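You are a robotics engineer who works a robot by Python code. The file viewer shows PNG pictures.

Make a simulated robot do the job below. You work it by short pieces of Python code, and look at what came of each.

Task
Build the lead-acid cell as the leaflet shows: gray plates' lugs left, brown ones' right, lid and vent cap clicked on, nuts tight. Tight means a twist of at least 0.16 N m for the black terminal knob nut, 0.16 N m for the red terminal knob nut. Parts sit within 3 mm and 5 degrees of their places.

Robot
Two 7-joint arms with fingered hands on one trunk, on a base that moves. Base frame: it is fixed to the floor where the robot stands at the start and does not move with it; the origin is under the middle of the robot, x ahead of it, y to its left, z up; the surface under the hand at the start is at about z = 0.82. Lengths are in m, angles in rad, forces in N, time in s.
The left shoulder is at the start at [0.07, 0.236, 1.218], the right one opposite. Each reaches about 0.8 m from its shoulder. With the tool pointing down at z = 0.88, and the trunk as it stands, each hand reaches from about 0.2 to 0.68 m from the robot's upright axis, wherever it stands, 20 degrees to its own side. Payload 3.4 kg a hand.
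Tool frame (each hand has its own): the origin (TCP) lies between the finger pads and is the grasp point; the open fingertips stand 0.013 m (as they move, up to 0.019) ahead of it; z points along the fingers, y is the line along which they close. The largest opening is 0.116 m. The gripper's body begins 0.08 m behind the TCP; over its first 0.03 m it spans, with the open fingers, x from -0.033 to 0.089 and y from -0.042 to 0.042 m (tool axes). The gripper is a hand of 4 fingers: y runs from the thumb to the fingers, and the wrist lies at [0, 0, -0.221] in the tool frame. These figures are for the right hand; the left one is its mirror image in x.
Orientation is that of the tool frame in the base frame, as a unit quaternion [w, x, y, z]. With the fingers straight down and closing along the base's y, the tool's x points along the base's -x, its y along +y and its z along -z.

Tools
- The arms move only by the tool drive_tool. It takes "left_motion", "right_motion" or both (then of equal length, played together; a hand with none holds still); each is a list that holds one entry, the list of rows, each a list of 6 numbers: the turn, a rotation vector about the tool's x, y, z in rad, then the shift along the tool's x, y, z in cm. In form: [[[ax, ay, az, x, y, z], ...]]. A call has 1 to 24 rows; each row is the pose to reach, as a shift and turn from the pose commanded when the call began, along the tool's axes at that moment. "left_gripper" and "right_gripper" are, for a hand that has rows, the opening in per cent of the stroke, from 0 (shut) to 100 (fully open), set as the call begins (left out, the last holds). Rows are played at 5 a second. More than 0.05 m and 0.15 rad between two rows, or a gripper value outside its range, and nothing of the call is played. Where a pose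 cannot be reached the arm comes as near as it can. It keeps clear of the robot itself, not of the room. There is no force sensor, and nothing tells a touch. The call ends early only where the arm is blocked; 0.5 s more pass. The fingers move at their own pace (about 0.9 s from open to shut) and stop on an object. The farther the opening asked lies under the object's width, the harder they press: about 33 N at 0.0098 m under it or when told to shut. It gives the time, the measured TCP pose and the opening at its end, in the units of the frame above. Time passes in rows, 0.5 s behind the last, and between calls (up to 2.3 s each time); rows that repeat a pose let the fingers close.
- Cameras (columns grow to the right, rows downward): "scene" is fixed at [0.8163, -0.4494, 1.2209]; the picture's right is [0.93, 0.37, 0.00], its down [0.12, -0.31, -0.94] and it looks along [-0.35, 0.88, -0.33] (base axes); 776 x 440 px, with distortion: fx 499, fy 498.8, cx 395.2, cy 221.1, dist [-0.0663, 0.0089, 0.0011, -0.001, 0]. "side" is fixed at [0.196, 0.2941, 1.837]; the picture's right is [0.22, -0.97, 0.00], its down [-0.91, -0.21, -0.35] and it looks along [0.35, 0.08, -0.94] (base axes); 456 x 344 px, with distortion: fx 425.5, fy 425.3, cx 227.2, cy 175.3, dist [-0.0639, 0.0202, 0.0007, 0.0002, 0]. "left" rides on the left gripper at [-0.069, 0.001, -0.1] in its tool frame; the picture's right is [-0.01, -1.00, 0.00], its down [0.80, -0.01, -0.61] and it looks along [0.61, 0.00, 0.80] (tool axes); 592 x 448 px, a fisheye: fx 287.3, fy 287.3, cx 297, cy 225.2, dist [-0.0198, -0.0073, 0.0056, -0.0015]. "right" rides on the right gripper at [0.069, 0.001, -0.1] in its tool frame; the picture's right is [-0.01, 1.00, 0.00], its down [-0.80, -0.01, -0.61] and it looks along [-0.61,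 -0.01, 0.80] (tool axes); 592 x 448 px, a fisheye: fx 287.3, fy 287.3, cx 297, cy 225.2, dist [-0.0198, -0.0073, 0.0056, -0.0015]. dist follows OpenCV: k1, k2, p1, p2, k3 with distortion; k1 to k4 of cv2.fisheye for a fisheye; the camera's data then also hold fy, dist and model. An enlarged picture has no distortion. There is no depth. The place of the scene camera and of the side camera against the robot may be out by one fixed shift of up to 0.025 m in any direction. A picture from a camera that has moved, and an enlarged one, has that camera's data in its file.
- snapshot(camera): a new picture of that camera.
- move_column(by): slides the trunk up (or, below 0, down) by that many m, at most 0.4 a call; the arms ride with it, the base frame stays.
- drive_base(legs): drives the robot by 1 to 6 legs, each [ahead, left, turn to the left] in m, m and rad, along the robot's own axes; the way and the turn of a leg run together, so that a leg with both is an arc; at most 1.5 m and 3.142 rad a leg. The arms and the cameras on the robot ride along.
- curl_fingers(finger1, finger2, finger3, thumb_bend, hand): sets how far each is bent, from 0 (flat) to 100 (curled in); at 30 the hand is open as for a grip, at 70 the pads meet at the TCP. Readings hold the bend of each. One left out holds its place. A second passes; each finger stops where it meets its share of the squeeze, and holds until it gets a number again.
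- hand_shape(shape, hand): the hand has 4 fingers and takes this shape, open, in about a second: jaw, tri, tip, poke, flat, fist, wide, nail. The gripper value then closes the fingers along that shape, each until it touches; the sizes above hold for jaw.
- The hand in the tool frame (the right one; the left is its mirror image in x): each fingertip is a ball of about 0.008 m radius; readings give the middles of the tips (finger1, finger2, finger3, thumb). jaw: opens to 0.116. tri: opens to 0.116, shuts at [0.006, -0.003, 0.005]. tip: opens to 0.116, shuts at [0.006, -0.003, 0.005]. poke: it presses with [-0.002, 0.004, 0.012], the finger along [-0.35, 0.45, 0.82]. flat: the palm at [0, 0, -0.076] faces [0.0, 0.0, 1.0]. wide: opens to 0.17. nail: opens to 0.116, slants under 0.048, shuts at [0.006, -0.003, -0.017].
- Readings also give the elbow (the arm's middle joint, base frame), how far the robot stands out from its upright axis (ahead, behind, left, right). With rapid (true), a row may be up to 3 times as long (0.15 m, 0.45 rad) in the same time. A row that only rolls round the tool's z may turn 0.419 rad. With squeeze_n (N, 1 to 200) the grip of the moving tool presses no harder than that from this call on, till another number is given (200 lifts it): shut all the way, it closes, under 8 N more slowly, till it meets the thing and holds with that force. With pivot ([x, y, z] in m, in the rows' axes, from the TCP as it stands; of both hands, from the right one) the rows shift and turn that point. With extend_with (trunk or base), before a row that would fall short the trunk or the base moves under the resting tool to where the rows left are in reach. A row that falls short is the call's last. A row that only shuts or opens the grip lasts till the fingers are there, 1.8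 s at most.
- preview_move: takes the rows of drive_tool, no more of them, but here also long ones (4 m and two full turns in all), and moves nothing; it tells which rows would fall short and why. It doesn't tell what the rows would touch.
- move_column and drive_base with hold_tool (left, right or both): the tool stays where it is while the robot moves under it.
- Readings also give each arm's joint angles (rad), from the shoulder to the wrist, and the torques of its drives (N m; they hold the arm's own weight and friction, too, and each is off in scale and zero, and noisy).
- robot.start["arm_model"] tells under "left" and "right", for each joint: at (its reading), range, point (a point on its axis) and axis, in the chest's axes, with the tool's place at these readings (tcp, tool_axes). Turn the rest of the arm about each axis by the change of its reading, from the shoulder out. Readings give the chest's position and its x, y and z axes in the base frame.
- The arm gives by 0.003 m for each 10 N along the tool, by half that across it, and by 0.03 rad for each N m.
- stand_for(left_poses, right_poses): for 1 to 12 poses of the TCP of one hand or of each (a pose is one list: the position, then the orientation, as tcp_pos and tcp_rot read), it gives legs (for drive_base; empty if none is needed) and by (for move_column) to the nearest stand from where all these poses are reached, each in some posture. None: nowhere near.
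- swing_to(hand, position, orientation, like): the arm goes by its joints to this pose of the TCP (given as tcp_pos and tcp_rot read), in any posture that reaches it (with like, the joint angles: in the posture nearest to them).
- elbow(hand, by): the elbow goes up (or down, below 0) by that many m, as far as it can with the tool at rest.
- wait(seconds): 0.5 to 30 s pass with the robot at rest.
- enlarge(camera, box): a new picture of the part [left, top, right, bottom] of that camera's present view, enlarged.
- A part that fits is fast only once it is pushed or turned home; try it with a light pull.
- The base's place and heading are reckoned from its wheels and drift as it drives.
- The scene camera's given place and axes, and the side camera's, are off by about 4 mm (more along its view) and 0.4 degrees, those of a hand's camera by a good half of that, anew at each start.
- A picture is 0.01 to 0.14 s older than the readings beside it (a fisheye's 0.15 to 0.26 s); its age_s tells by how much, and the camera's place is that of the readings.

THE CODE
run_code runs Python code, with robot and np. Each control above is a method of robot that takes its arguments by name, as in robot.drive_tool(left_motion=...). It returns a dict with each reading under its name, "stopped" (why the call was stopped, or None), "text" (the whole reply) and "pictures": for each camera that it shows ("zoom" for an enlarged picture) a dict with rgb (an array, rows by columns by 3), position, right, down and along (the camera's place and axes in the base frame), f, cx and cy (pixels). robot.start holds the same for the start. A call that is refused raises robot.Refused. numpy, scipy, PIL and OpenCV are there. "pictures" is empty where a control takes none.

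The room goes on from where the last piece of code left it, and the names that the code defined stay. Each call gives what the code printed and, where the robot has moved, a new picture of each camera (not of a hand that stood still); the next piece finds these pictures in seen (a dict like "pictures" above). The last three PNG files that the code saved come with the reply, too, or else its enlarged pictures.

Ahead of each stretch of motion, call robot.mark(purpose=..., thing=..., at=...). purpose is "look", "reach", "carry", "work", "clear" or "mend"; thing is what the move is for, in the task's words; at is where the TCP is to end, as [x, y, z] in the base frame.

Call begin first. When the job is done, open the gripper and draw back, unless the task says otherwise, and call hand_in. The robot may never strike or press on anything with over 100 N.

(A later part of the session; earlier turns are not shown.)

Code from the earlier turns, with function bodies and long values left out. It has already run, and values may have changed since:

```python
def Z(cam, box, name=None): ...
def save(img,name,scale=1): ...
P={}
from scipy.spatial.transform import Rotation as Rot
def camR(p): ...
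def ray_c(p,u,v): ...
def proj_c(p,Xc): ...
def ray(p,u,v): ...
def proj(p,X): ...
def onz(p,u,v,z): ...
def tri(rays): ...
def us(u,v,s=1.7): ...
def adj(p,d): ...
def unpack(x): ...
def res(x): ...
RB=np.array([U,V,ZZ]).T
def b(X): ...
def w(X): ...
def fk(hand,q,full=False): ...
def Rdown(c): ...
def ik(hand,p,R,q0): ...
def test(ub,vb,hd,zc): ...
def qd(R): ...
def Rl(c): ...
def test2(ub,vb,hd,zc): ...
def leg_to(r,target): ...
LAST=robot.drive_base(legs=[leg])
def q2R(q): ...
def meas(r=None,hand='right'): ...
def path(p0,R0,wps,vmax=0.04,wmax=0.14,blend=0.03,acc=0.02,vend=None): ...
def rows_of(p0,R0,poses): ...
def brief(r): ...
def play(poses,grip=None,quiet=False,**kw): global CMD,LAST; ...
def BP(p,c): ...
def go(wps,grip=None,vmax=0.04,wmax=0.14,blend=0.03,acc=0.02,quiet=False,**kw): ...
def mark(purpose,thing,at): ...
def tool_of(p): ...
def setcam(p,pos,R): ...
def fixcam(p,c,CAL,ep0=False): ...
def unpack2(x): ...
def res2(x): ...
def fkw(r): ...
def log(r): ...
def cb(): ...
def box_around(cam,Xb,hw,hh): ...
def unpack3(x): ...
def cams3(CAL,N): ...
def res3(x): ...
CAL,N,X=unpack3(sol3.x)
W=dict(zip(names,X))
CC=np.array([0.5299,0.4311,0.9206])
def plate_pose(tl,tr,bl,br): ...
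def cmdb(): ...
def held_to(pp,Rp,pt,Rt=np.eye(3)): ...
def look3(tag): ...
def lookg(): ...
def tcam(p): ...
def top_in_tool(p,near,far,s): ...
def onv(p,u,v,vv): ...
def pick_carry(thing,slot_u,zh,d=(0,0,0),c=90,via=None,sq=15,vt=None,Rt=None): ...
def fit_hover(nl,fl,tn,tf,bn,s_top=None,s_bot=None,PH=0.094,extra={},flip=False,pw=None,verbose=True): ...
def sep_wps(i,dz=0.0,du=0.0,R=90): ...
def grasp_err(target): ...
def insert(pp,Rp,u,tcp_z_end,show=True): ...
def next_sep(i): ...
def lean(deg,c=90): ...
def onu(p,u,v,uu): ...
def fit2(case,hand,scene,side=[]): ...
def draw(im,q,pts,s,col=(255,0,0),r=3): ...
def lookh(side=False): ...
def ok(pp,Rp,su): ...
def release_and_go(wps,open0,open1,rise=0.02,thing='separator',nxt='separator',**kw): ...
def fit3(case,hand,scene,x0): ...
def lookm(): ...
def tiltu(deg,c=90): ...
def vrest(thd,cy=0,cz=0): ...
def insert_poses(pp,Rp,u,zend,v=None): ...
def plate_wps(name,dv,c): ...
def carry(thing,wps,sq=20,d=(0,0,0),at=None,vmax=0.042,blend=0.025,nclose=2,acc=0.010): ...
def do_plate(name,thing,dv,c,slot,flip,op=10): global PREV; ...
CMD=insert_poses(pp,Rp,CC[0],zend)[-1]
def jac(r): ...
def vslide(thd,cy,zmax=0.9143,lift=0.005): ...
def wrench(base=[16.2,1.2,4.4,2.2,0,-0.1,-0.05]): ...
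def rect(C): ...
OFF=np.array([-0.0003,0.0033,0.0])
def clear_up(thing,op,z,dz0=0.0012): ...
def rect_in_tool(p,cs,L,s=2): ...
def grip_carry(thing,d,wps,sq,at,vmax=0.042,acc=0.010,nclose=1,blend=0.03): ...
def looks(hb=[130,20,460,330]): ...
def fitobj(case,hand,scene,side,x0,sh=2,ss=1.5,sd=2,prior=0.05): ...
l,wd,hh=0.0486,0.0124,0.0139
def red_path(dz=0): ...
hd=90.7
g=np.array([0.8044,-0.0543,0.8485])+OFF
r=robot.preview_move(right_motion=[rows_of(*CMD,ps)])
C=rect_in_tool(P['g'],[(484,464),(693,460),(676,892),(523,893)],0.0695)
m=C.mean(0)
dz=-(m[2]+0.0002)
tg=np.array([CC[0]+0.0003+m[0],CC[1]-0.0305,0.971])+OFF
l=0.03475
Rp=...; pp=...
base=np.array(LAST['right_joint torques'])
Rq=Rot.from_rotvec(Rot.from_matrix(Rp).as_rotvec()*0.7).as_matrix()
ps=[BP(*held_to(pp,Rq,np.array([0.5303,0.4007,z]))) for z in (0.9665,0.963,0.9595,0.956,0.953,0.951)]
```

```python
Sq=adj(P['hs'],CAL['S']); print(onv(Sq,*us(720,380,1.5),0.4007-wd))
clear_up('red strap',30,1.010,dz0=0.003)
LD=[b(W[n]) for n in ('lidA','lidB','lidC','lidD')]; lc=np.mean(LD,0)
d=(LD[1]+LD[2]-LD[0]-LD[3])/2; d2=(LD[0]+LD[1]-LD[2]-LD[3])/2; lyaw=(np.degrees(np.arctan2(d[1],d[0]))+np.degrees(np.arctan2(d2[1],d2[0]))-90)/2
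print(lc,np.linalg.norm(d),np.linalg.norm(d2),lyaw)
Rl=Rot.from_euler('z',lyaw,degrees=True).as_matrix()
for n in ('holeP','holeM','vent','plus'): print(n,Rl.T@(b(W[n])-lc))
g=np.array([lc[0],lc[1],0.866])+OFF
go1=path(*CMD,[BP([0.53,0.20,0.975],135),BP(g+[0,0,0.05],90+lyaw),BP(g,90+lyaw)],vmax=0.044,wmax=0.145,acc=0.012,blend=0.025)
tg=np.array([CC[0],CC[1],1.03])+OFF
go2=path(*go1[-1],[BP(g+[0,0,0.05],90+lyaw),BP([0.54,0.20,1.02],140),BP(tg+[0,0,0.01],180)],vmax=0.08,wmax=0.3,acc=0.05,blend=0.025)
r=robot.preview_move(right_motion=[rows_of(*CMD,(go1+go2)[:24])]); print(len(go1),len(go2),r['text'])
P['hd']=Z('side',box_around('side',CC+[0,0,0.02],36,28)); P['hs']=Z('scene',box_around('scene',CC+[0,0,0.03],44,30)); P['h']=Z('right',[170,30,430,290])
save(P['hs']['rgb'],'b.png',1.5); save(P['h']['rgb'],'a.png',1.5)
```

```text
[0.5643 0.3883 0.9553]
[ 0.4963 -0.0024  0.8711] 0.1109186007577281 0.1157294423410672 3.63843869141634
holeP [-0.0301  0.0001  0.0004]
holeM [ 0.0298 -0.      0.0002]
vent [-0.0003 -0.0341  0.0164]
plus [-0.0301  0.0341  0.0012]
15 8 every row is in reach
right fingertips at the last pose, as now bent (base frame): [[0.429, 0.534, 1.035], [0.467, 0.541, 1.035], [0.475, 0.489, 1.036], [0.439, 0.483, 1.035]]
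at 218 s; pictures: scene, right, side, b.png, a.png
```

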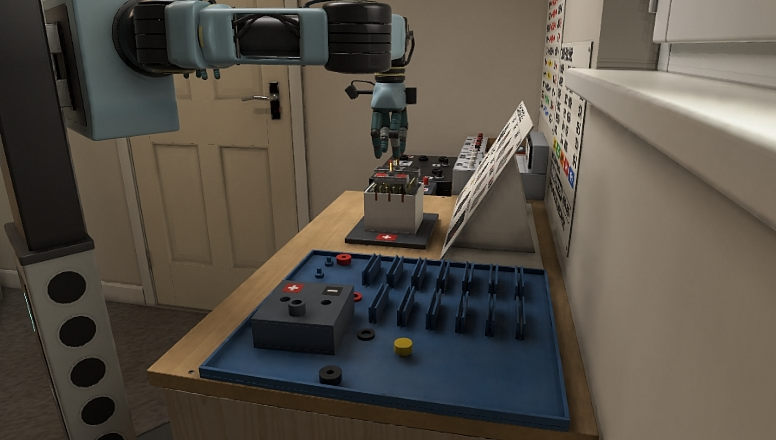

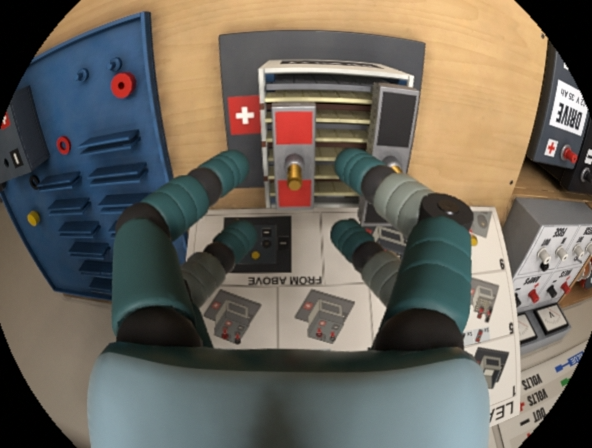

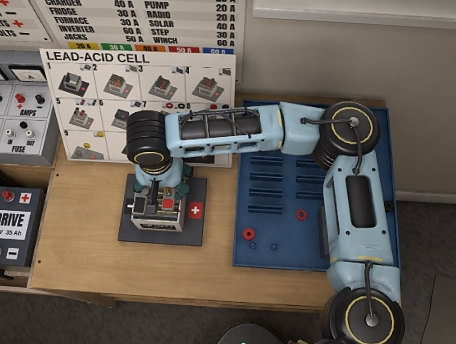

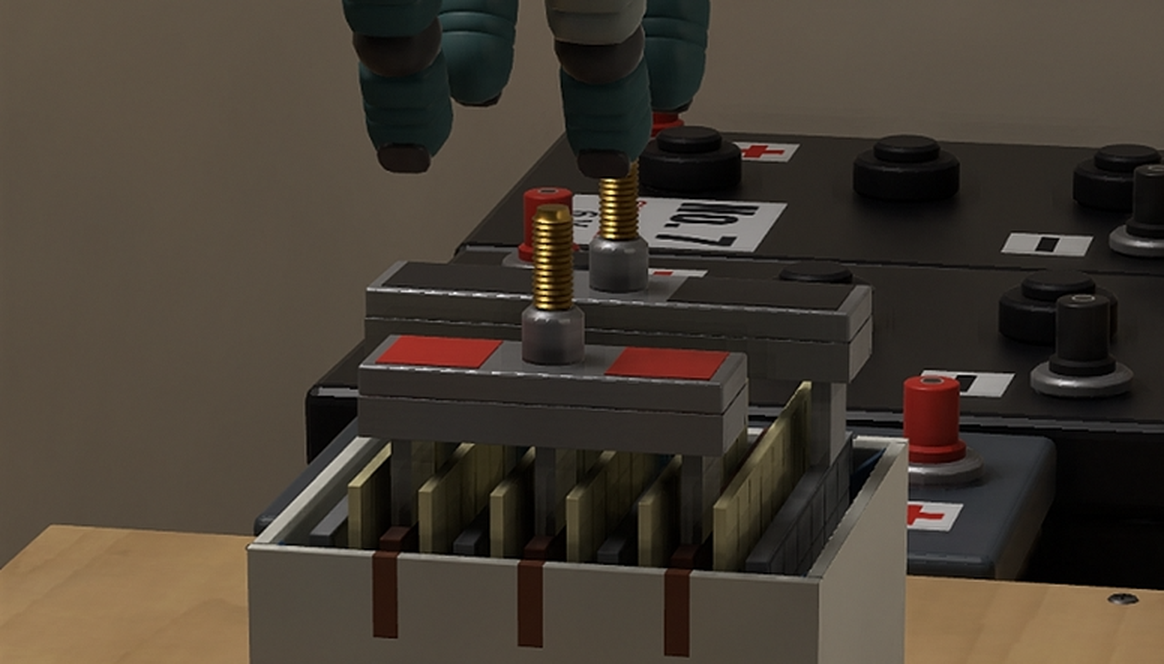

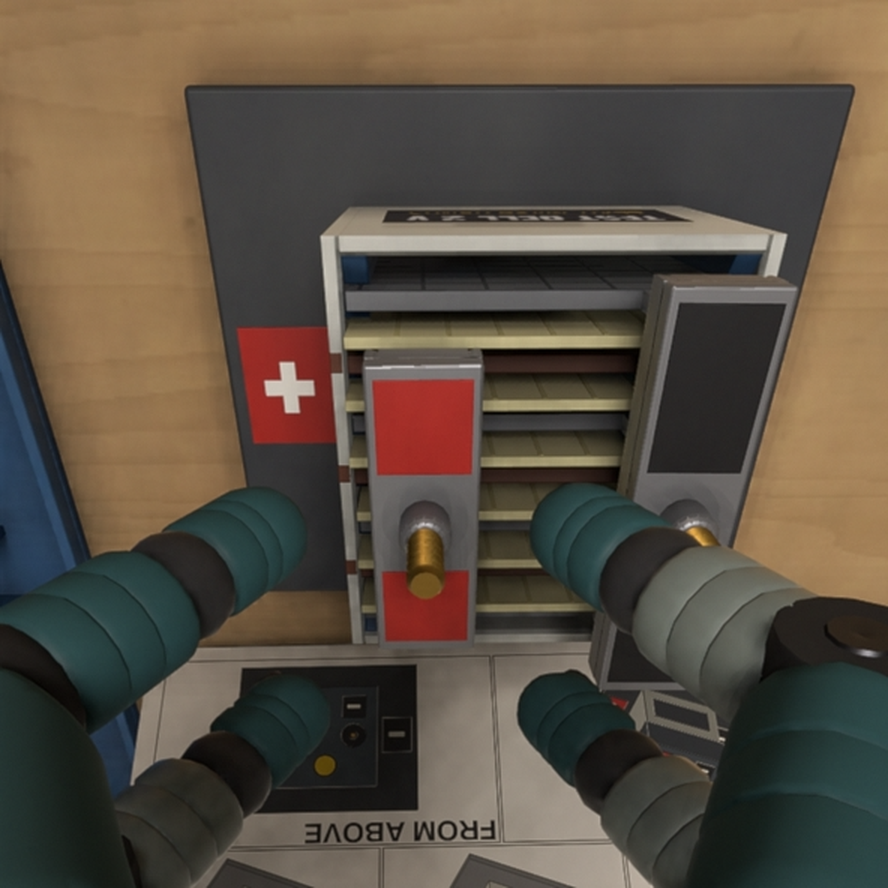

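```python
mark('reach','lid',g)
LAST=robot.hand_shape(shape='wide',hand='right'); brief(LAST); print(LAST['right_fingertips'])
g1=np.array([lc[0],lc[1],0.880])+OFF
ps=path(*CMD,[BP([0.53,0.20,0.985],135),BP(g1+[0,0,0.04],90+lyaw),BP(g1,90+lyaw)],vmax=0.044,wmax=0.145,acc=0.012,blend=0.025)
play(ps,grip=76); print(LAST['right_fingertips'])
P['g']=Z('right',[80,20,510,350]); P['gs']=Z('scene',[215,225,400,375])
print(b(tool_of(P['g'])[0]))
save(P['g']['rgb'],'a.png',2); save(np.clip(P['gs']['rgb']*1.4,0,255).astype(np.uint8),'b.png',1.5)
```

```text
t 219.4 stop None tcp [0.5261 0.4029 1.0107] c -179.52 zax [-0.0052  0.0104 -0.9999] gap 0.1673 q [1.524, 1.025, -1.497, 1.805, 1.557, -1.595, 0.166] tq [15.02, 0.02, 4.07, 0.95, 0.07, -0.1, -0.04] elb [0.5508 0.0916 1.2209] chest z 1.2272
[[0.0191, 0.0917, -0.0109], [-0.0193, 0.0928, -0.0114], [-0.0195, -0.0936, -0.0124], [0.0175, -0.0924, -0.0119]]
t 223.6 stop None tcp [ 0.4959 -0.0029  0.8788] c 93.68 zax [-0.0055  0.0031 -1.    ] gap 0.1302 q [1.138, 2.431, -1.923, 2.389, 1.325, -0.902, 0.881] tq [-3.75, 2.45, 2.61, 2.02, 0.2, 0.05, 0.01] elb [ 0.3403 -0.1753  1.2932] chest z 1.2246
[[0.0187, 0.0732, 0.0007], [-0.0191, 0.0727, 0.0013], [-0.0185, -0.0737, 0.0008], [0.0184, -0.0726, 0.0006]]
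[ 0.4952 -0.0033  0.8779]
at 224 s; pictures: scene, right, side, a.png, b.png
```

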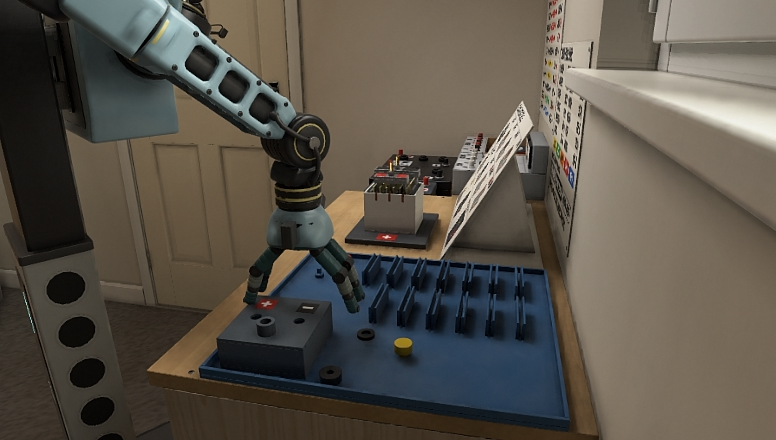

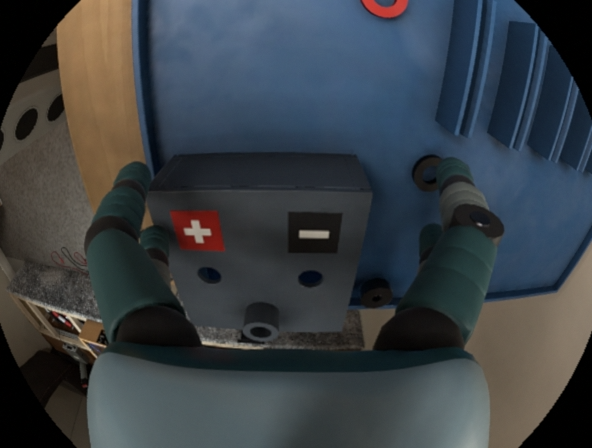

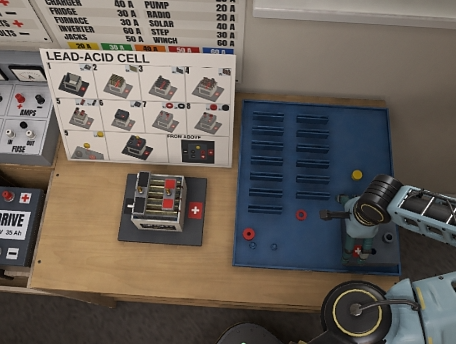

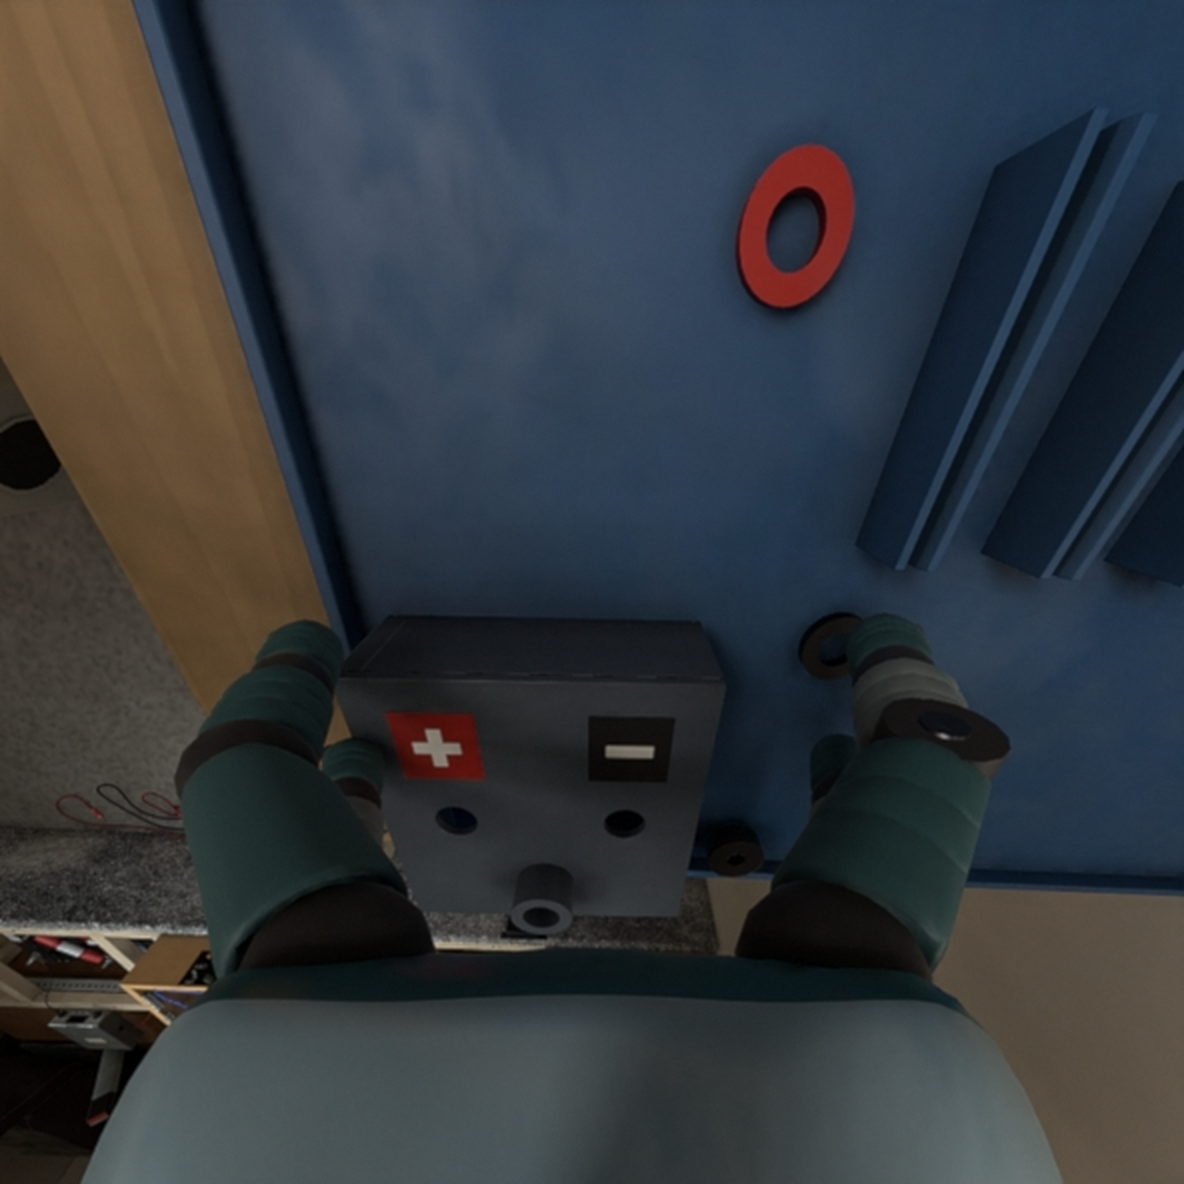

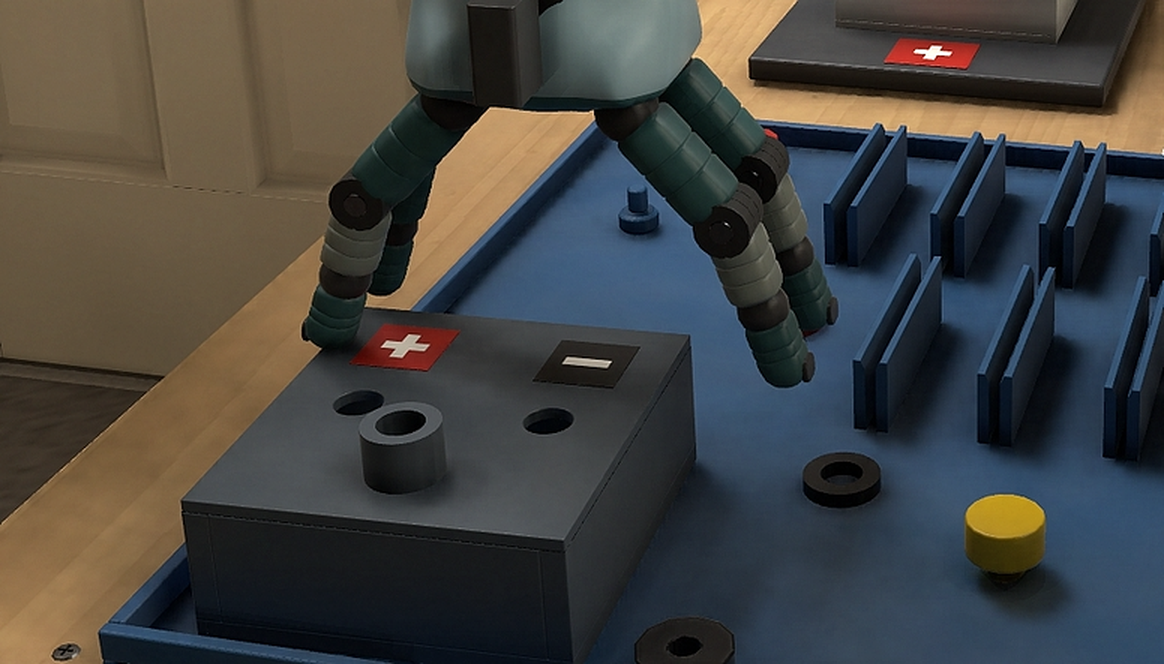

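```python
for p_,R_ in ps: print(b(p_), round(np.degrees(np.arctan2(*(RB.T@R_)[[1,0],0])),1))
Hq=fixcam(P['g'],'R',CAL); Sq=adj(P['gs'],CAL['S'])
obs={'A':((338,678),None),'B':((725,684),(691,335)),'C':((681,916),(566,540)),'D':(None,(181,501)),'plus':((437,748),(405,346)),'minus':((630,752),(588,363)),'hP':((456,820),(358,403)),'hM':((624,823),(548,420)),'vent':((541,916),(401,423))}
for n,(a_,s_) in obs.items():
    if a_ and s_: print(n,b(tri([ray(Hq,*us(*a_,2)),ray(Sq,*us(*s_,1.5))])[0]),b(onz(Sq,*us(*s_,1.5),0.8711)),b(onz(Hq,*us(*a_,2),0.8711)))
    elif a_: print(n,b(onz(Hq,*us(*a_,2),0.8711)))
    else: print(n,b(onz(Sq,*us(*s_,1.5),0.8711)))
print(LAST['text'])
```

```text
[0.5285 0.3992 1.0094] 179.0
[0.5286 0.3839 1.0075] 175.6
[0.5288 0.3583 1.0044] 170.0
[0.529 0.323 1.   ] 162.2
[0.5293 0.2854 0.9954] 153.9
[0.5296 0.2478 0.9909] 145.6
[0.5296 0.2101 0.9858] 137.3
[0.525  0.1709 0.9755] 129.0
[0.5182 0.131  0.9625] 120.7
[0.5114 0.091  0.9494] 112.4
[0.5046 0.051  0.9364] 104.1
[0.4984 0.015  0.923 ] 96.6
[0.4962 0.0018 0.9033] 93.8
[0.496  0.0009 0.886 ] 93.6
[0.496  0.0009 0.88  ] 93.6
A [ 0.4219 -0.0011  0.8711]
B [0.5318 0.0037 0.871 ] [0.5324 0.004  0.8711] [0.5312 0.0036 0.8711]
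C [ 0.5373 -0.1125  0.8714] [ 0.537  -0.1121  0.8711] [ 0.5375 -0.1131  0.8711]
D [ 0.4253 -0.1168  0.8711]
plus [ 0.4469 -0.0236  0.8723] [ 0.4465 -0.022   0.8711] [ 0.4458 -0.0248  0.8711]
minus [ 0.5071 -0.0217  0.8721] [ 0.507  -0.02    0.8711] [ 0.5067 -0.0227  0.8711]
hP [ 0.4479 -0.0573  0.8712] [ 0.4484 -0.0575  0.8711] [ 0.4473 -0.0578  0.8711]
hM [ 0.5079 -0.055   0.8713] [ 0.5081 -0.0547  0.8711] [ 0.5076 -0.0555  0.8711]
vent [ 0.4793 -0.0901  0.8873] [ 0.4663 -0.0655  0.8711] [ 0.4763 -0.1172  0.8711]
time_s: 223.6
left_tcp_pos: [-0.2163, 0.7041, 1.1385]
left_tcp_rot: [0.0, -0.534, 0.845, -0.001]
left_finger_gap: 0.1159
left_shape: jaw
left_bend: [30.0, 30.0, 30.0, 30.0]
left_fingertips: [[-0.0195, 0.0662, 0.0053], [0.0194, 0.0662, 0.0049], [0.0195, -0.066, 0.0053], [-0.0189, -0.0662, 0.0046]]
left_joint angles: [-0.033, 1.763, 0.325, 1.806, 1.833, -1.803, 1.871]
left_joint torques: [6.53, 9.63, 5.98, -1.57, 0.0, 0.03, -0.01]
left_elbow: [-0.395, 0.4677, 1.2813]
right_tcp_pos: [0.4897, 0.078, 0.8788]
right_tcp_rot: [-0.003, 0.622, 0.783, -0.001]
right_finger_gap: 0.1302
right_shape: wide
right_bend: [23.0, 23.0, 23.0, 31.0]
right_fingertips: [[0.0187, 0.0732, 0.0007], [-0.0191, 0.0727, 0.0013], [-0.0185, -0.0737, 0.0008], [0.0184, -0.0726, 0.0006]]
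right_joint angles: [1.138, 2.431, -1.923, 2.389, 1.325, -0.902, 0.881]
right_joint torques: [-3.75, 2.45, 2.61, 2.02, 0.2, 0.05, 0.01]
right_elbow: [0.3643, -0.1174, 1.2932]
right joints allow a turn about the tool's z of: [2.094, -4.014]
trunk travel left (down, up): [-0.731, 0.209]
robot x, y, heading: [0.0132, 0.1626, 1.13]
stands out: [0.484, 0.263, 0.567, 0.546]
chest position: [0.0167, 0.1631, 1.2246]
chest axes: [[0.4291, 0.9033, -0.0005], [-0.9033, 0.4291, -0.0002], [0.0, 0.0006, 1.0]]
at 224 s; pictures: none, as the robot has not moved
```

```python
LD=[np.array(x) for x in ([0.4219,-0.0011,0.8711],[0.5318,0.0037,0.871],[0.5373,-0.1125,0.8714],[0.4258,-0.1168,0.8711])]; lc=np.mean(LD,0)
d=(LD[1]+LD[2]-LD[0]-LD[3])/2; d2=(LD[0]+LD[1]-LD[2]-LD[3])/2; lyaw=(np.degrees(np.arctan2(d[1],d[0]))+np.degrees(np.arctan2(d2[1],d2[0]))-90)/2; print(lc,lyaw)
p,R=cmdb(); g=np.array([lc[0]+0.0003,lc[1],0.8615])+OFF
go1=path(*CMD,[BP(p+[-0.002,-0.002,0.012],R),BP([g[0],g[1],0.892],90+lyaw),BP(g,90+lyaw)],vmax=0.018,wmax=0.1,acc=0.008,blend=0.008)
tg=np.array([CC[0],CC[1],1.03])+OFF
go2=path(*go1[-1],[BP(g+[0,0,0.05],90+lyaw),BP([0.56,0.12,0.97],125),BP([0.55,0.26,1.035],155),BP(tg+[0,0,0.01],180)],vmax=0.06,wmax=0.3,acc=0.05,blend=0.025)
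r=robot.preview_move(right_motion=[rows_of(*CMD,(go1+go2)[:24])]); print(len(go1),len(go2),r['text'])
Rb=RB.T@np.array(LAST['chest axes']).T; c0=b(LAST['chest position']); q=np.array(LAST['right_joint angles'])
for p_,R_ in (go1+go2)[::2]:
    q,e=ik('right',Rb.T@(b(p_)-c0),Rb.T@RB.T@R_,q); print(b(p_),np.round(q,2),round(e,2))
```

```text
[ 0.4792 -0.0567  0.8712] 2.3374240154629646
8 11 every row is in reach
right fingertips at the last pose, as now bent (base frame): [[0.421, 0.581, 1.039], [0.459, 0.587, 1.039], [0.483, 0.443, 1.039], [0.446, 0.438, 1.039]]
[0.4954 0.0003 0.8836] [ 0.37  2.35 -1.51  2.41  1.45 -0.41  1.07] 0.0
[ 0.4888 -0.0194  0.892 ] [ 0.3   2.42 -1.54  2.42  1.56 -0.32  0.94] 0.0
[ 0.4799 -0.0508  0.8902] [ 0.21  2.44 -1.62  2.39  1.75 -0.18  0.7 ] 0.0
[ 0.4792 -0.0534  0.8652] [ 0.05  2.32 -1.57  2.35  1.16 -0.06  1.34] 0.0
[ 0.4792 -0.0534  0.8859] [ 0.18  2.42 -1.62  2.38  1.73 -0.15  0.72] 0.0
[0.5163 0.0263 0.9384] [ 0.88  2.43 -1.53  2.44  1.6  -0.91  0.67] 0.0
[0.5581 0.1296 0.9747] [ 0.9   2.07 -1.18  2.31  1.66 -1.21  0.6 ] 0.0
[0.5517 0.2369 1.0243] [ 0.12  1.9  -0.19  2.18  1.81 -1.34  0.45] 0.0
[0.5392 0.3524 1.0376] [-0.69  2.19  0.6   1.91  1.96 -1.26  0.25] 0.0
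[0.5296 0.4344 1.04  ] [-0.95  2.42  0.83  1.62  2.02 -1.28  0.06] 0.0
at 224 s; pictures: scene, side
```

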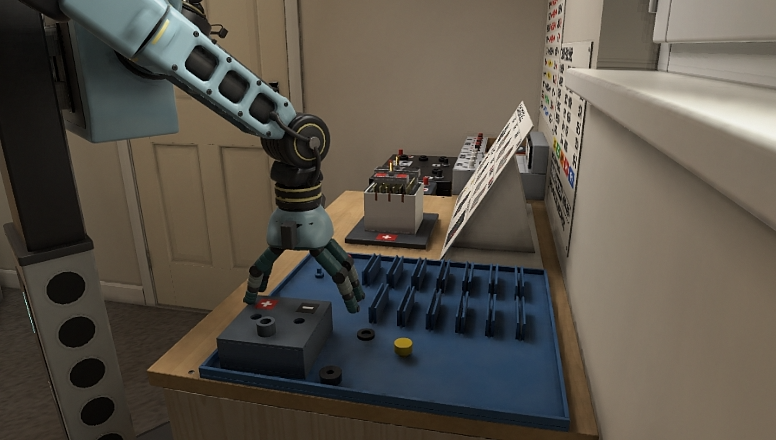

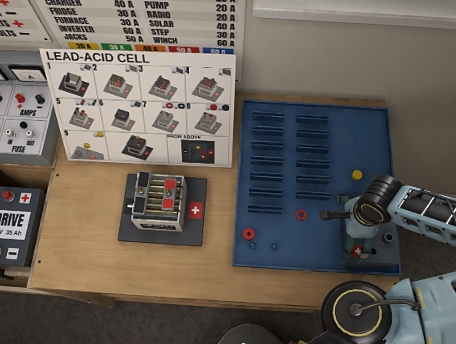

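```python
P=looks()
print(cmdb())
```

```text
cam tool [ 0.4952 -0.0033  0.8779] minus cmd [-0.0008 -0.0042 -0.0021] [[0.0187, 0.0732, 0.0007], [-0.0191, 0.0727, 0.0013], [-0.0185, -0.0737, 0.0008], [0.0184, -0.0726, 0.0006]]
(array([0.496 , 0.0009, 0.88  ]), array([[-0.0635,  0.998 ,  0.    ],
       [ 0.998 ,  0.0635,  0.    ],
       [ 0.    ,  0.    , -1.    ]]))
at 224 s; pictures: a.png, b.png, c.png
```

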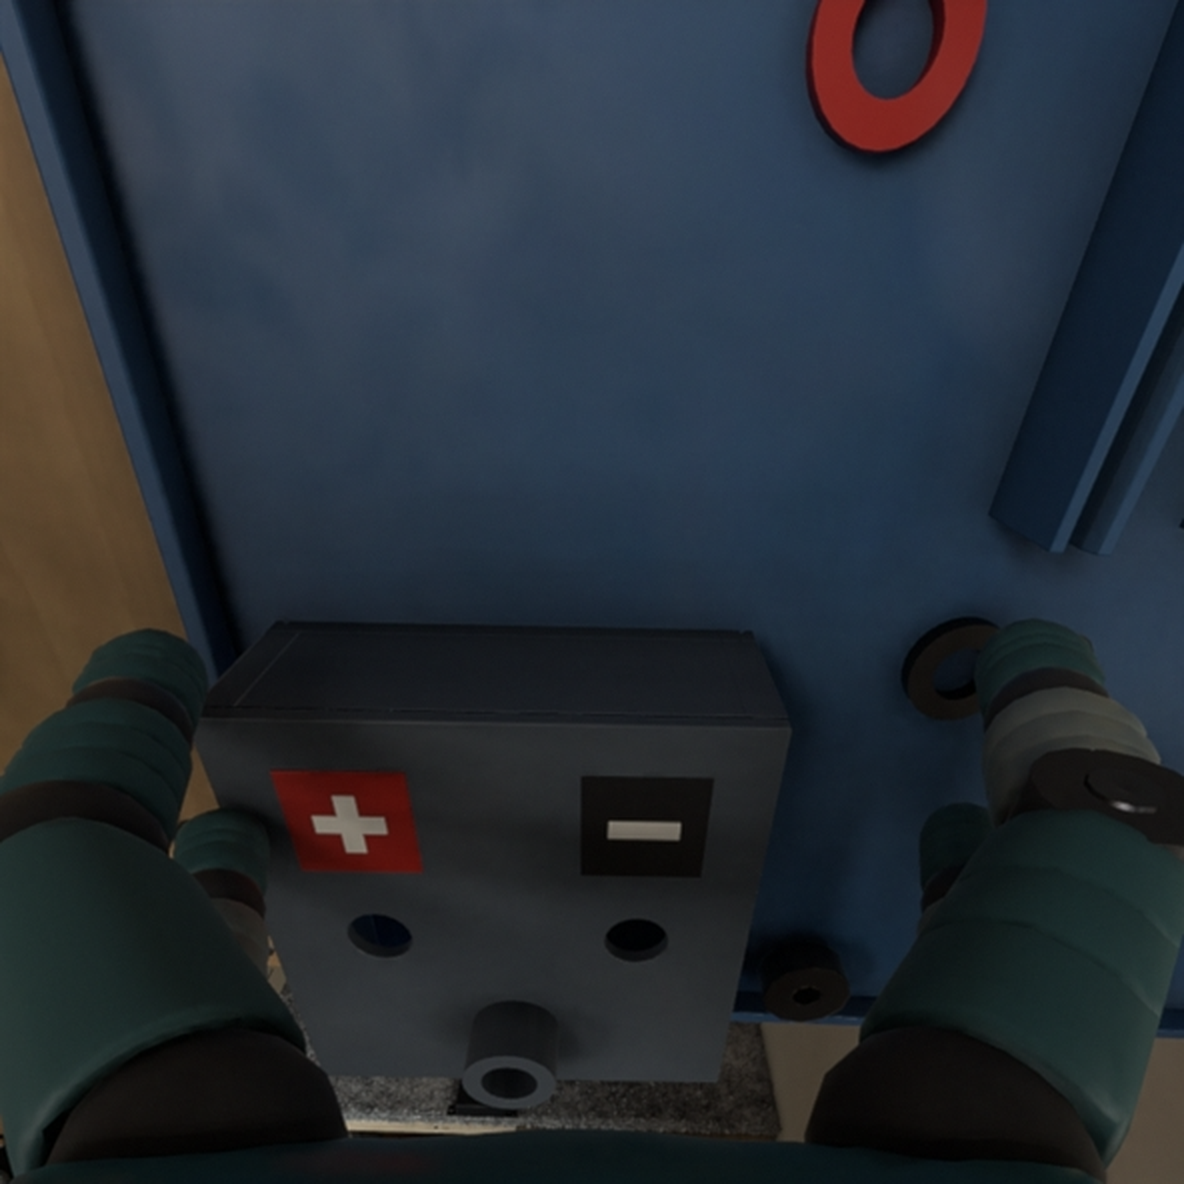

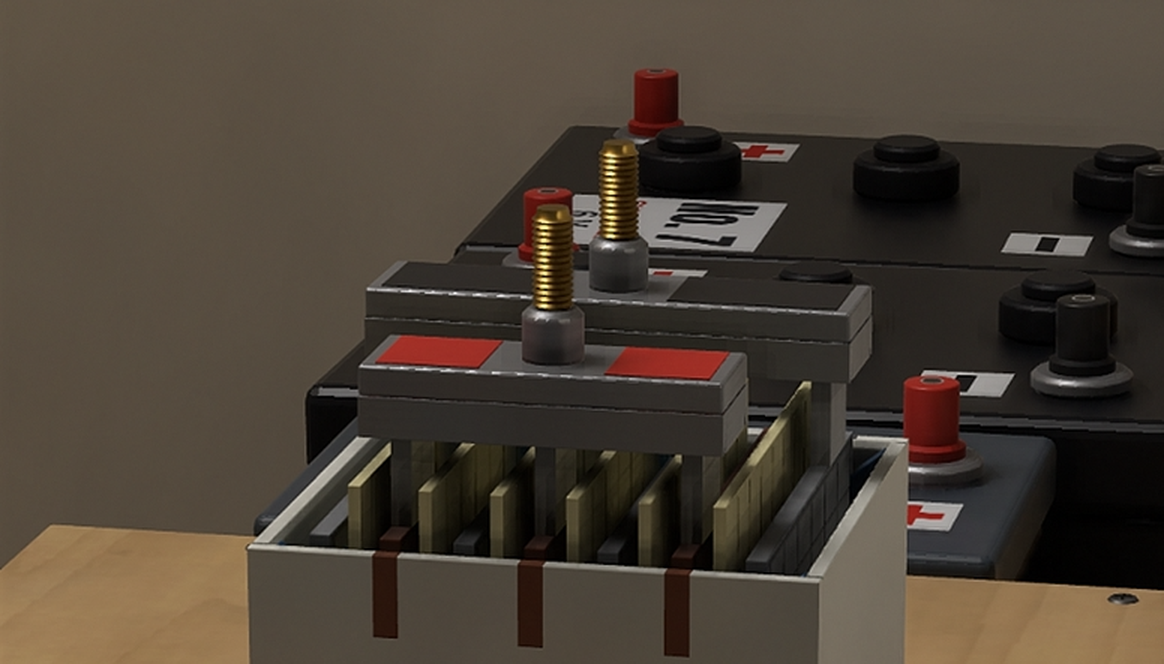

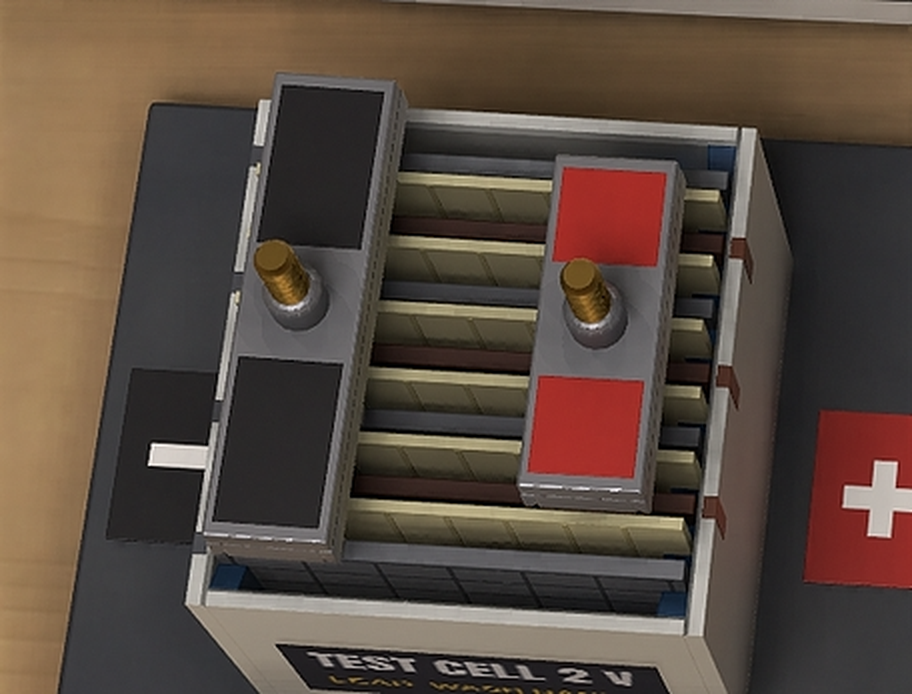

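```python
for p,R in go1: print(b(p), np.degrees(np.arctan2((RB.T@R)[1,0],(RB.T@R)[0,0])))
print(lc,lyaw,OFF)
print(LAST['text'])
```

```text
[0.4954 0.0003 0.8836] 93.63843869141633
[ 0.4932 -0.0043  0.8908] 93.5547988566813
[ 0.4888 -0.0194  0.892 ] 93.18244264499607
[ 0.4841 -0.036   0.892 ] 92.77020481034674
[ 0.4799 -0.0508  0.8902] 92.4009142347668
[ 0.4792 -0.0534  0.8761] 92.33742401546297
[ 0.4792 -0.0534  0.8652] 92.33742401546297
[ 0.4792 -0.0534  0.8615] 92.33742401546299
[ 0.4792 -0.0567  0.8712] 2.3374240154629646 [-0.0003  0.0033  0.    ]
time_s: 223.6
left_tcp_pos: [-0.2163, 0.7041, 1.1385]
left_tcp_rot: [0.0, -0.534, 0.845, -0.001]
left_finger_gap: 0.1159
left_shape: jaw
left_bend: [30.0, 30.0, 30.0, 30.0]
left_fingertips: [[-0.0195, 0.0662, 0.0053], [0.0194, 0.0662, 0.0049], [0.0195, -0.066, 0.0053], [-0.0189, -0.0662, 0.0046]]
left_joint angles: [-0.033, 1.763, 0.325, 1.806, 1.833, -1.803, 1.871]
left_joint torques: [6.53, 9.63, 5.98, -1.57, 0.0, 0.03, -0.01]
left_elbow: [-0.395, 0.4677, 1.2813]
right_tcp_pos: [0.4897, 0.078, 0.8788]
right_tcp_rot: [-0.003, 0.622, 0.783, -0.001]
right_finger_gap: 0.1302
right_shape: wide
right_bend: [23.0, 23.0, 23.0, 31.0]
right_fingertips: [[0.0187, 0.0732, 0.0007], [-0.0191, 0.0727, 0.0013], [-0.0185, -0.0737, 0.0008], [0.0184, -0.0726, 0.0006]]
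right_joint angles: [1.138, 2.431, -1.923, 2.389, 1.325, -0.902, 0.881]
right_joint torques: [-3.75, 2.45, 2.61, 2.02, 0.2, 0.05, 0.01]
right_elbow: [0.3643, -0.1174, 1.2932]
right joints allow a turn about the tool's z of: [2.094, -4.014]
trunk travel left (down, up): [-0.731, 0.209]
robot x, y, heading: [0.0132, 0.1626, 1.13]
stands out: [0.484, 0.263, 0.567, 0.546]
chest position: [0.0167, 0.1631, 1.2246]
chest axes: [[0.4291, 0.9033, -0.0005], [-0.9033, 0.4291, -0.0002], [0.0, 0.0006, 1.0]]
at 224 s; pictures: none, as the robot has not moved
```

```python
mark('reach','lid',[0.4792,-0.0567,0.8615])
play(go1)
P['h']=Z('right',[100,60,500,400]); save(P['h']['rgb'],'a.png',2)
P['hs']=Z('scene',box_around('scene',lc,110,80)); save(P['hs']['rgb'],'b.png',1.3)
print(LAST['right_fingertips'])
```

```text
t 225.7 stop None tcp [ 0.4789 -0.0565  0.8605] c 92.7 zax [-0.0055  0.0032 -1.    ] gap 0.1301 q [0.768, 2.407, -1.939, 2.321, 1.403, -0.503, 0.803] tq [-3.49, 5.02, 1.45, 0.9, -0.11, -0.09, 0.01] elb [ 0.3656 -0.1458  1.3514] chest z 1.2244
Traceback (most recent call last):
  File "code80", line 4, in <module>
    P['h']=Z('right',[100,60,500,400]); save(P['h']['rgb'],'a.png',2)
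    ~^^^^^
TypeError: 'NoneType' object does not support item assignment
at 226 s; pictures: scene, right, side, 303_zoom.png
```

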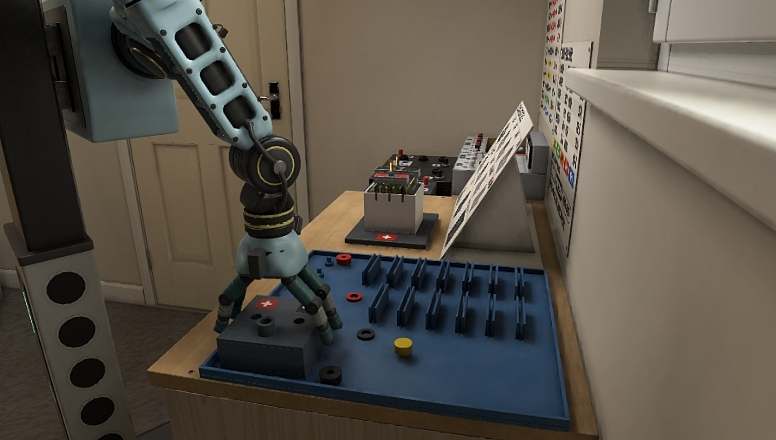

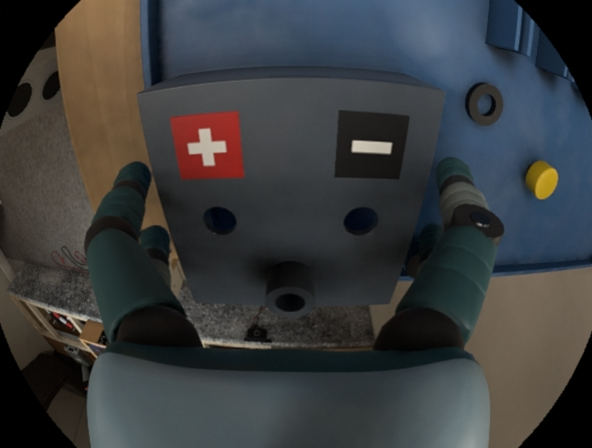

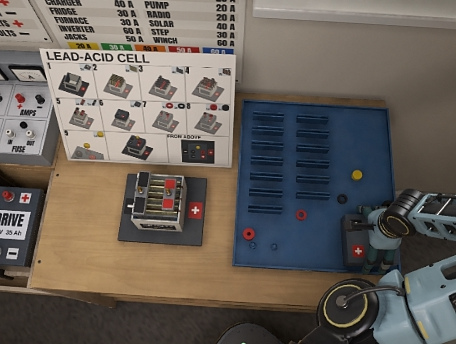

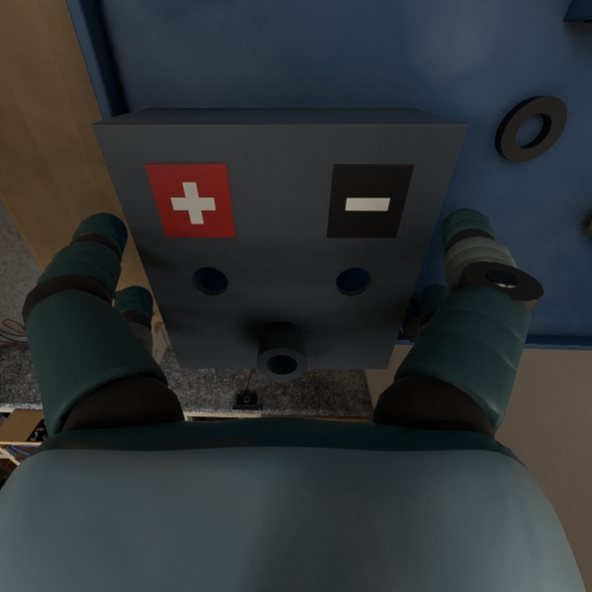

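```python
P={}
P['h']=Z('right',[100,40,500,350]); save(P['h']['rgb'],'a.png',2)
P['hs']=Z('scene',box_around('scene',lc,100,70)); save(P['hs']['rgb'],'b.png',1.5)
print(LAST['right_fingertips'])
```

```text
[[0.0187, 0.0732, 0.0007], [-0.0191, 0.0727, 0.0013], [-0.0185, -0.0737, 0.0008], [0.0184, -0.0726, 0.0006]]
at 226 s; pictures: a.png, b.png
```

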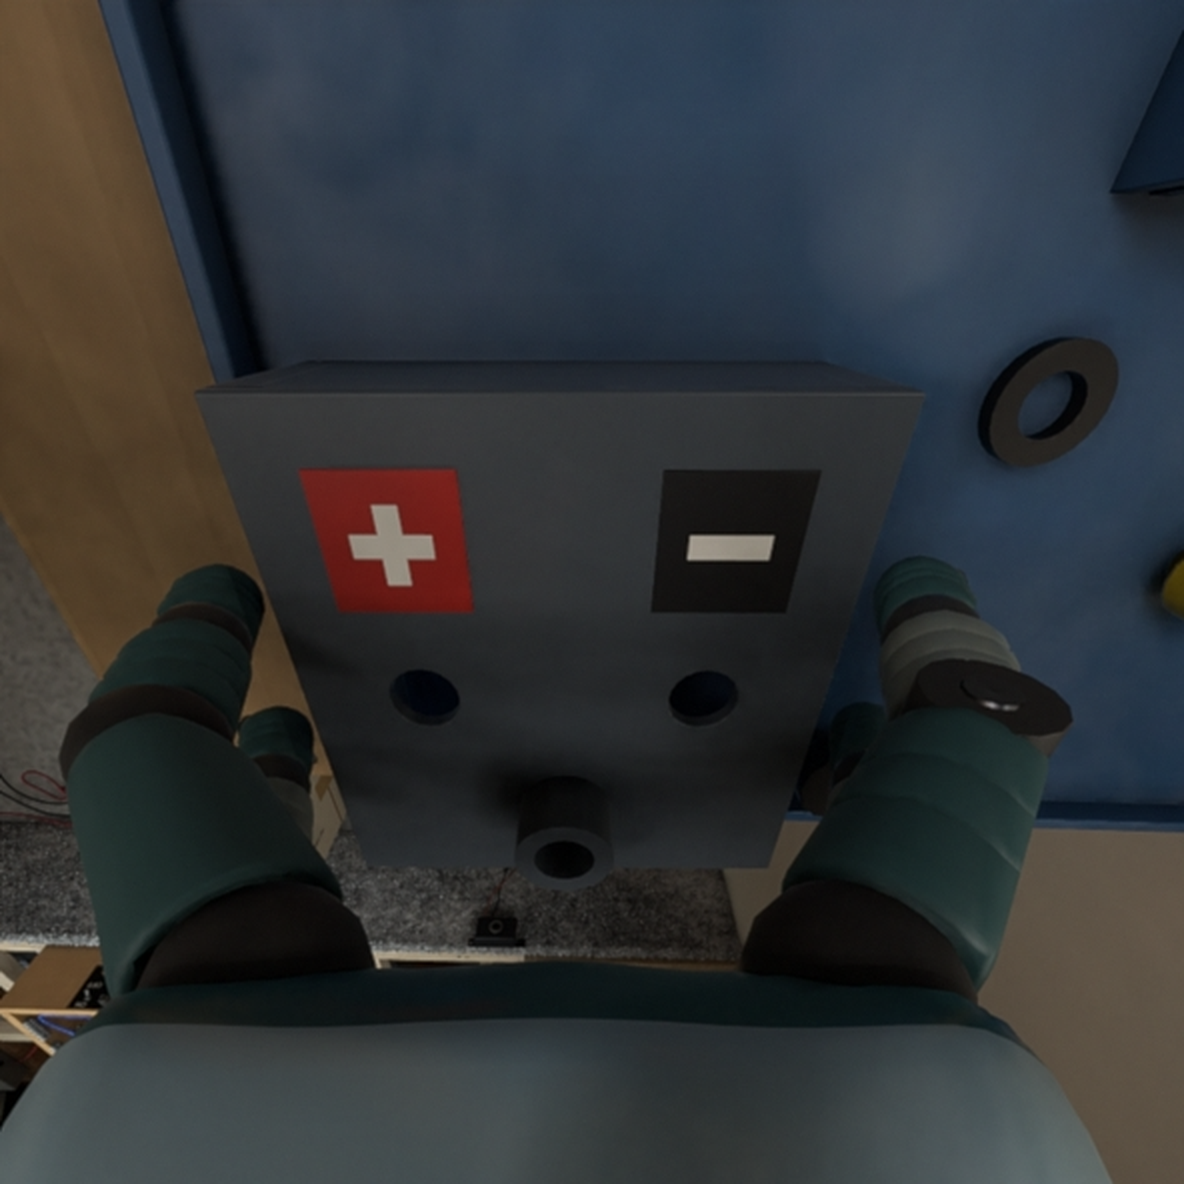

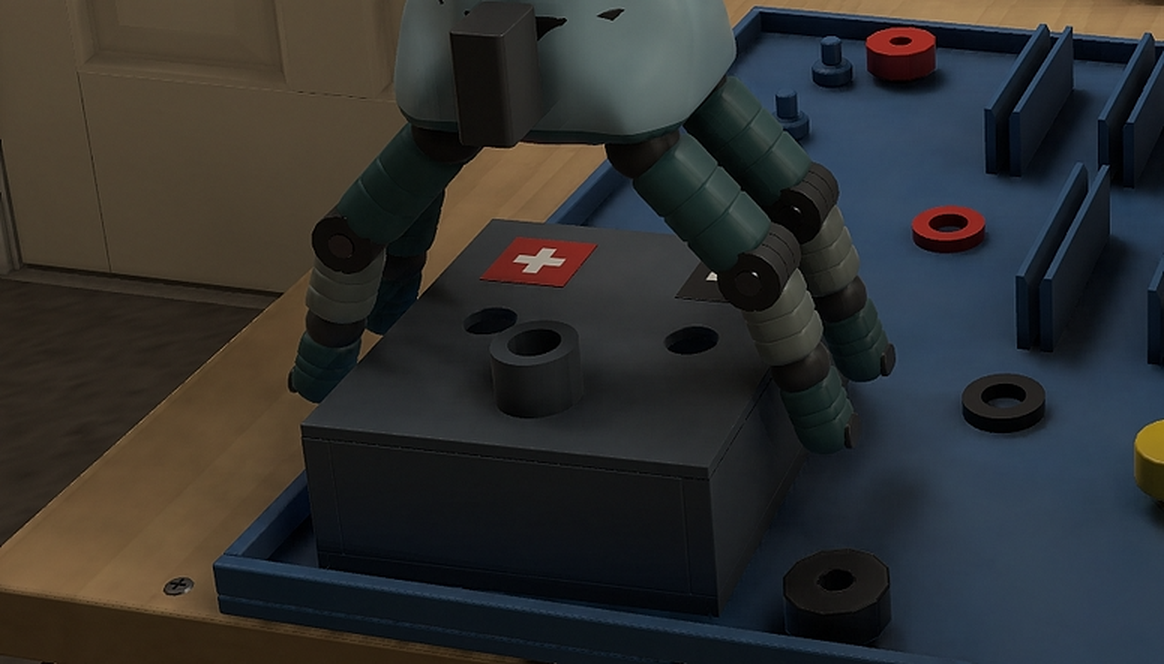

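```python
C=rect_in_tool(P['h'],[(198,392),(923,393),(768,866),(367,866)],0.1157)
print(C.mean(0), np.linalg.norm(C[0]-C[1]),np.linalg.norm(C[2]-C[3]))
c=tcam(P['h'])
print([onz(c,*us(*uv,2),C[0,2]) for uv in [(425,697),(704,698)]])
```

```text
[[ 0.0585 -0.0556 -0.0096]
 [ 0.0577  0.0546 -0.0096]
 [-0.058   0.0543 -0.0096]
 [-0.0572 -0.0574 -0.0096]]
[ 0.0003 -0.001  -0.0096] 0.11015411635715336 0.11164597132275333
[array([ 0.001 , -0.0311, -0.0096]), array([ 0.0003,  0.0288, -0.0096])]
at 226 s; pictures: none, as the robot has not moved
```

```python
p,R=cmdb()
tgt=np.array([CC[0],CC[1],0])+OFF
wps=[(p+[0.002,0.002,0.045],R),([0.55,0.12,0.975],125),([0.545,0.28,1.04],165),(tgt+[0,0,1.04],180),(tgt+[0,0,1.003],180)]
ps=path(*CMD,[BP(*x) for x in wps],vmax=0.034,wmax=0.145,acc=0.010,blend=0.02)
print(len(ps))
for pp,RR in ps: print(b(pp), round(np.degrees(np.arctan2((RB.T@RR)[1,0],(RB.T@RR)[0,0])),1))
r=robot.preview_move(right_motion=[rows_of(*CMD,ps[-24:])]); print(r['text'])
```

```text
21
[ 0.4794 -0.0531  0.8666] 92.3
[ 0.4801 -0.0525  0.8819] 92.3
[ 0.4831 -0.0464  0.9036] 93.3
[ 0.4933 -0.0211  0.9186] 98.1
[0.5054 0.0088 0.9306] 103.8
[0.5174 0.0387 0.9425] 109.5
[0.5294 0.0687 0.9545] 115.2
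[0.5414 0.0986 0.9665] 120.9
[0.5491 0.1292 0.9787] 127.4
[0.5487 0.161  0.9916] 135.2
[0.5477 0.1928 1.0046] 143.2
[0.5467 0.2247 1.0175] 151.2
[0.5457 0.2566 1.0305] 159.1
[0.544  0.2892 1.0393] 165.6
[0.5407 0.3233 1.04  ] 169.2
[0.5373 0.3575 1.04  ] 172.5
[0.5339 0.3918 1.04  ] 175.9
[0.5307 0.4235 1.0381] 178.9
[0.5296 0.4341 1.0232] 180.0
[0.5296 0.4344 1.0081] 180.0
[0.5296 0.4344 1.003 ] 180.0
every row is in reach
right fingertips at the last pose, as now bent (base frame): [[0.422, 0.581, 1.002], [0.459, 0.587, 1.002], [0.483, 0.443, 1.002], [0.446, 0.438, 1.002]]
at 226 s; pictures: scene, side
```

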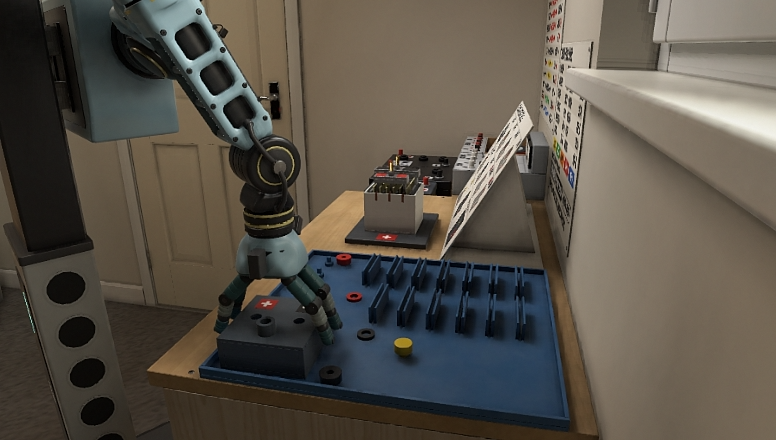

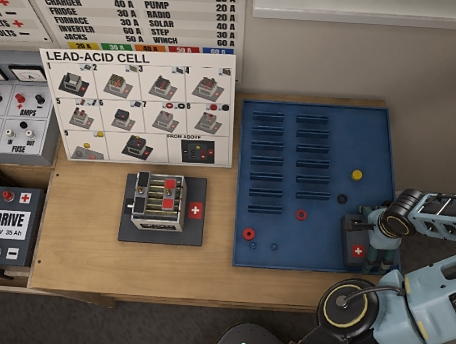

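```python
mark('reach','lid',[0.4792,-0.0567,0.8615])
play([CMD],grip=0,squeeze_n=25)
print(LAST['right_fingertips'],LAST['right_bend'])
P['h']=Z('right',[100,40,500,350]); save(P['h']['rgb'],'a.png',2)
P['hs']=Z('scene',box_around('scene',lc,100,70)); save(P['hs']['rgb'],'b.png',1.5)
```

```text
t 226.8 stop None tcp [ 0.479  -0.0564  0.8613] c 92.54 zax [-0.0041  0.0017 -1.    ] gap 0.1138 q [0.768, 2.41, -1.936, 2.323, 1.407, -0.504, 0.803] tq [-4.12, 5.2, 1.11, 1.72, 0.02, -0.19, -0.06] elb [ 0.3645 -0.1467  1.3522] chest z 1.2244
[[0.0188, 0.0663, 0.005], [-0.0187, 0.0647, 0.0037], [-0.0189, -0.0665, 0.0041], [0.0179, -0.0664, 0.0046]] [30.0, 30.0, 30.0, 31.0]
at 227 s; pictures: scene, right, side, a.png, b.png
```

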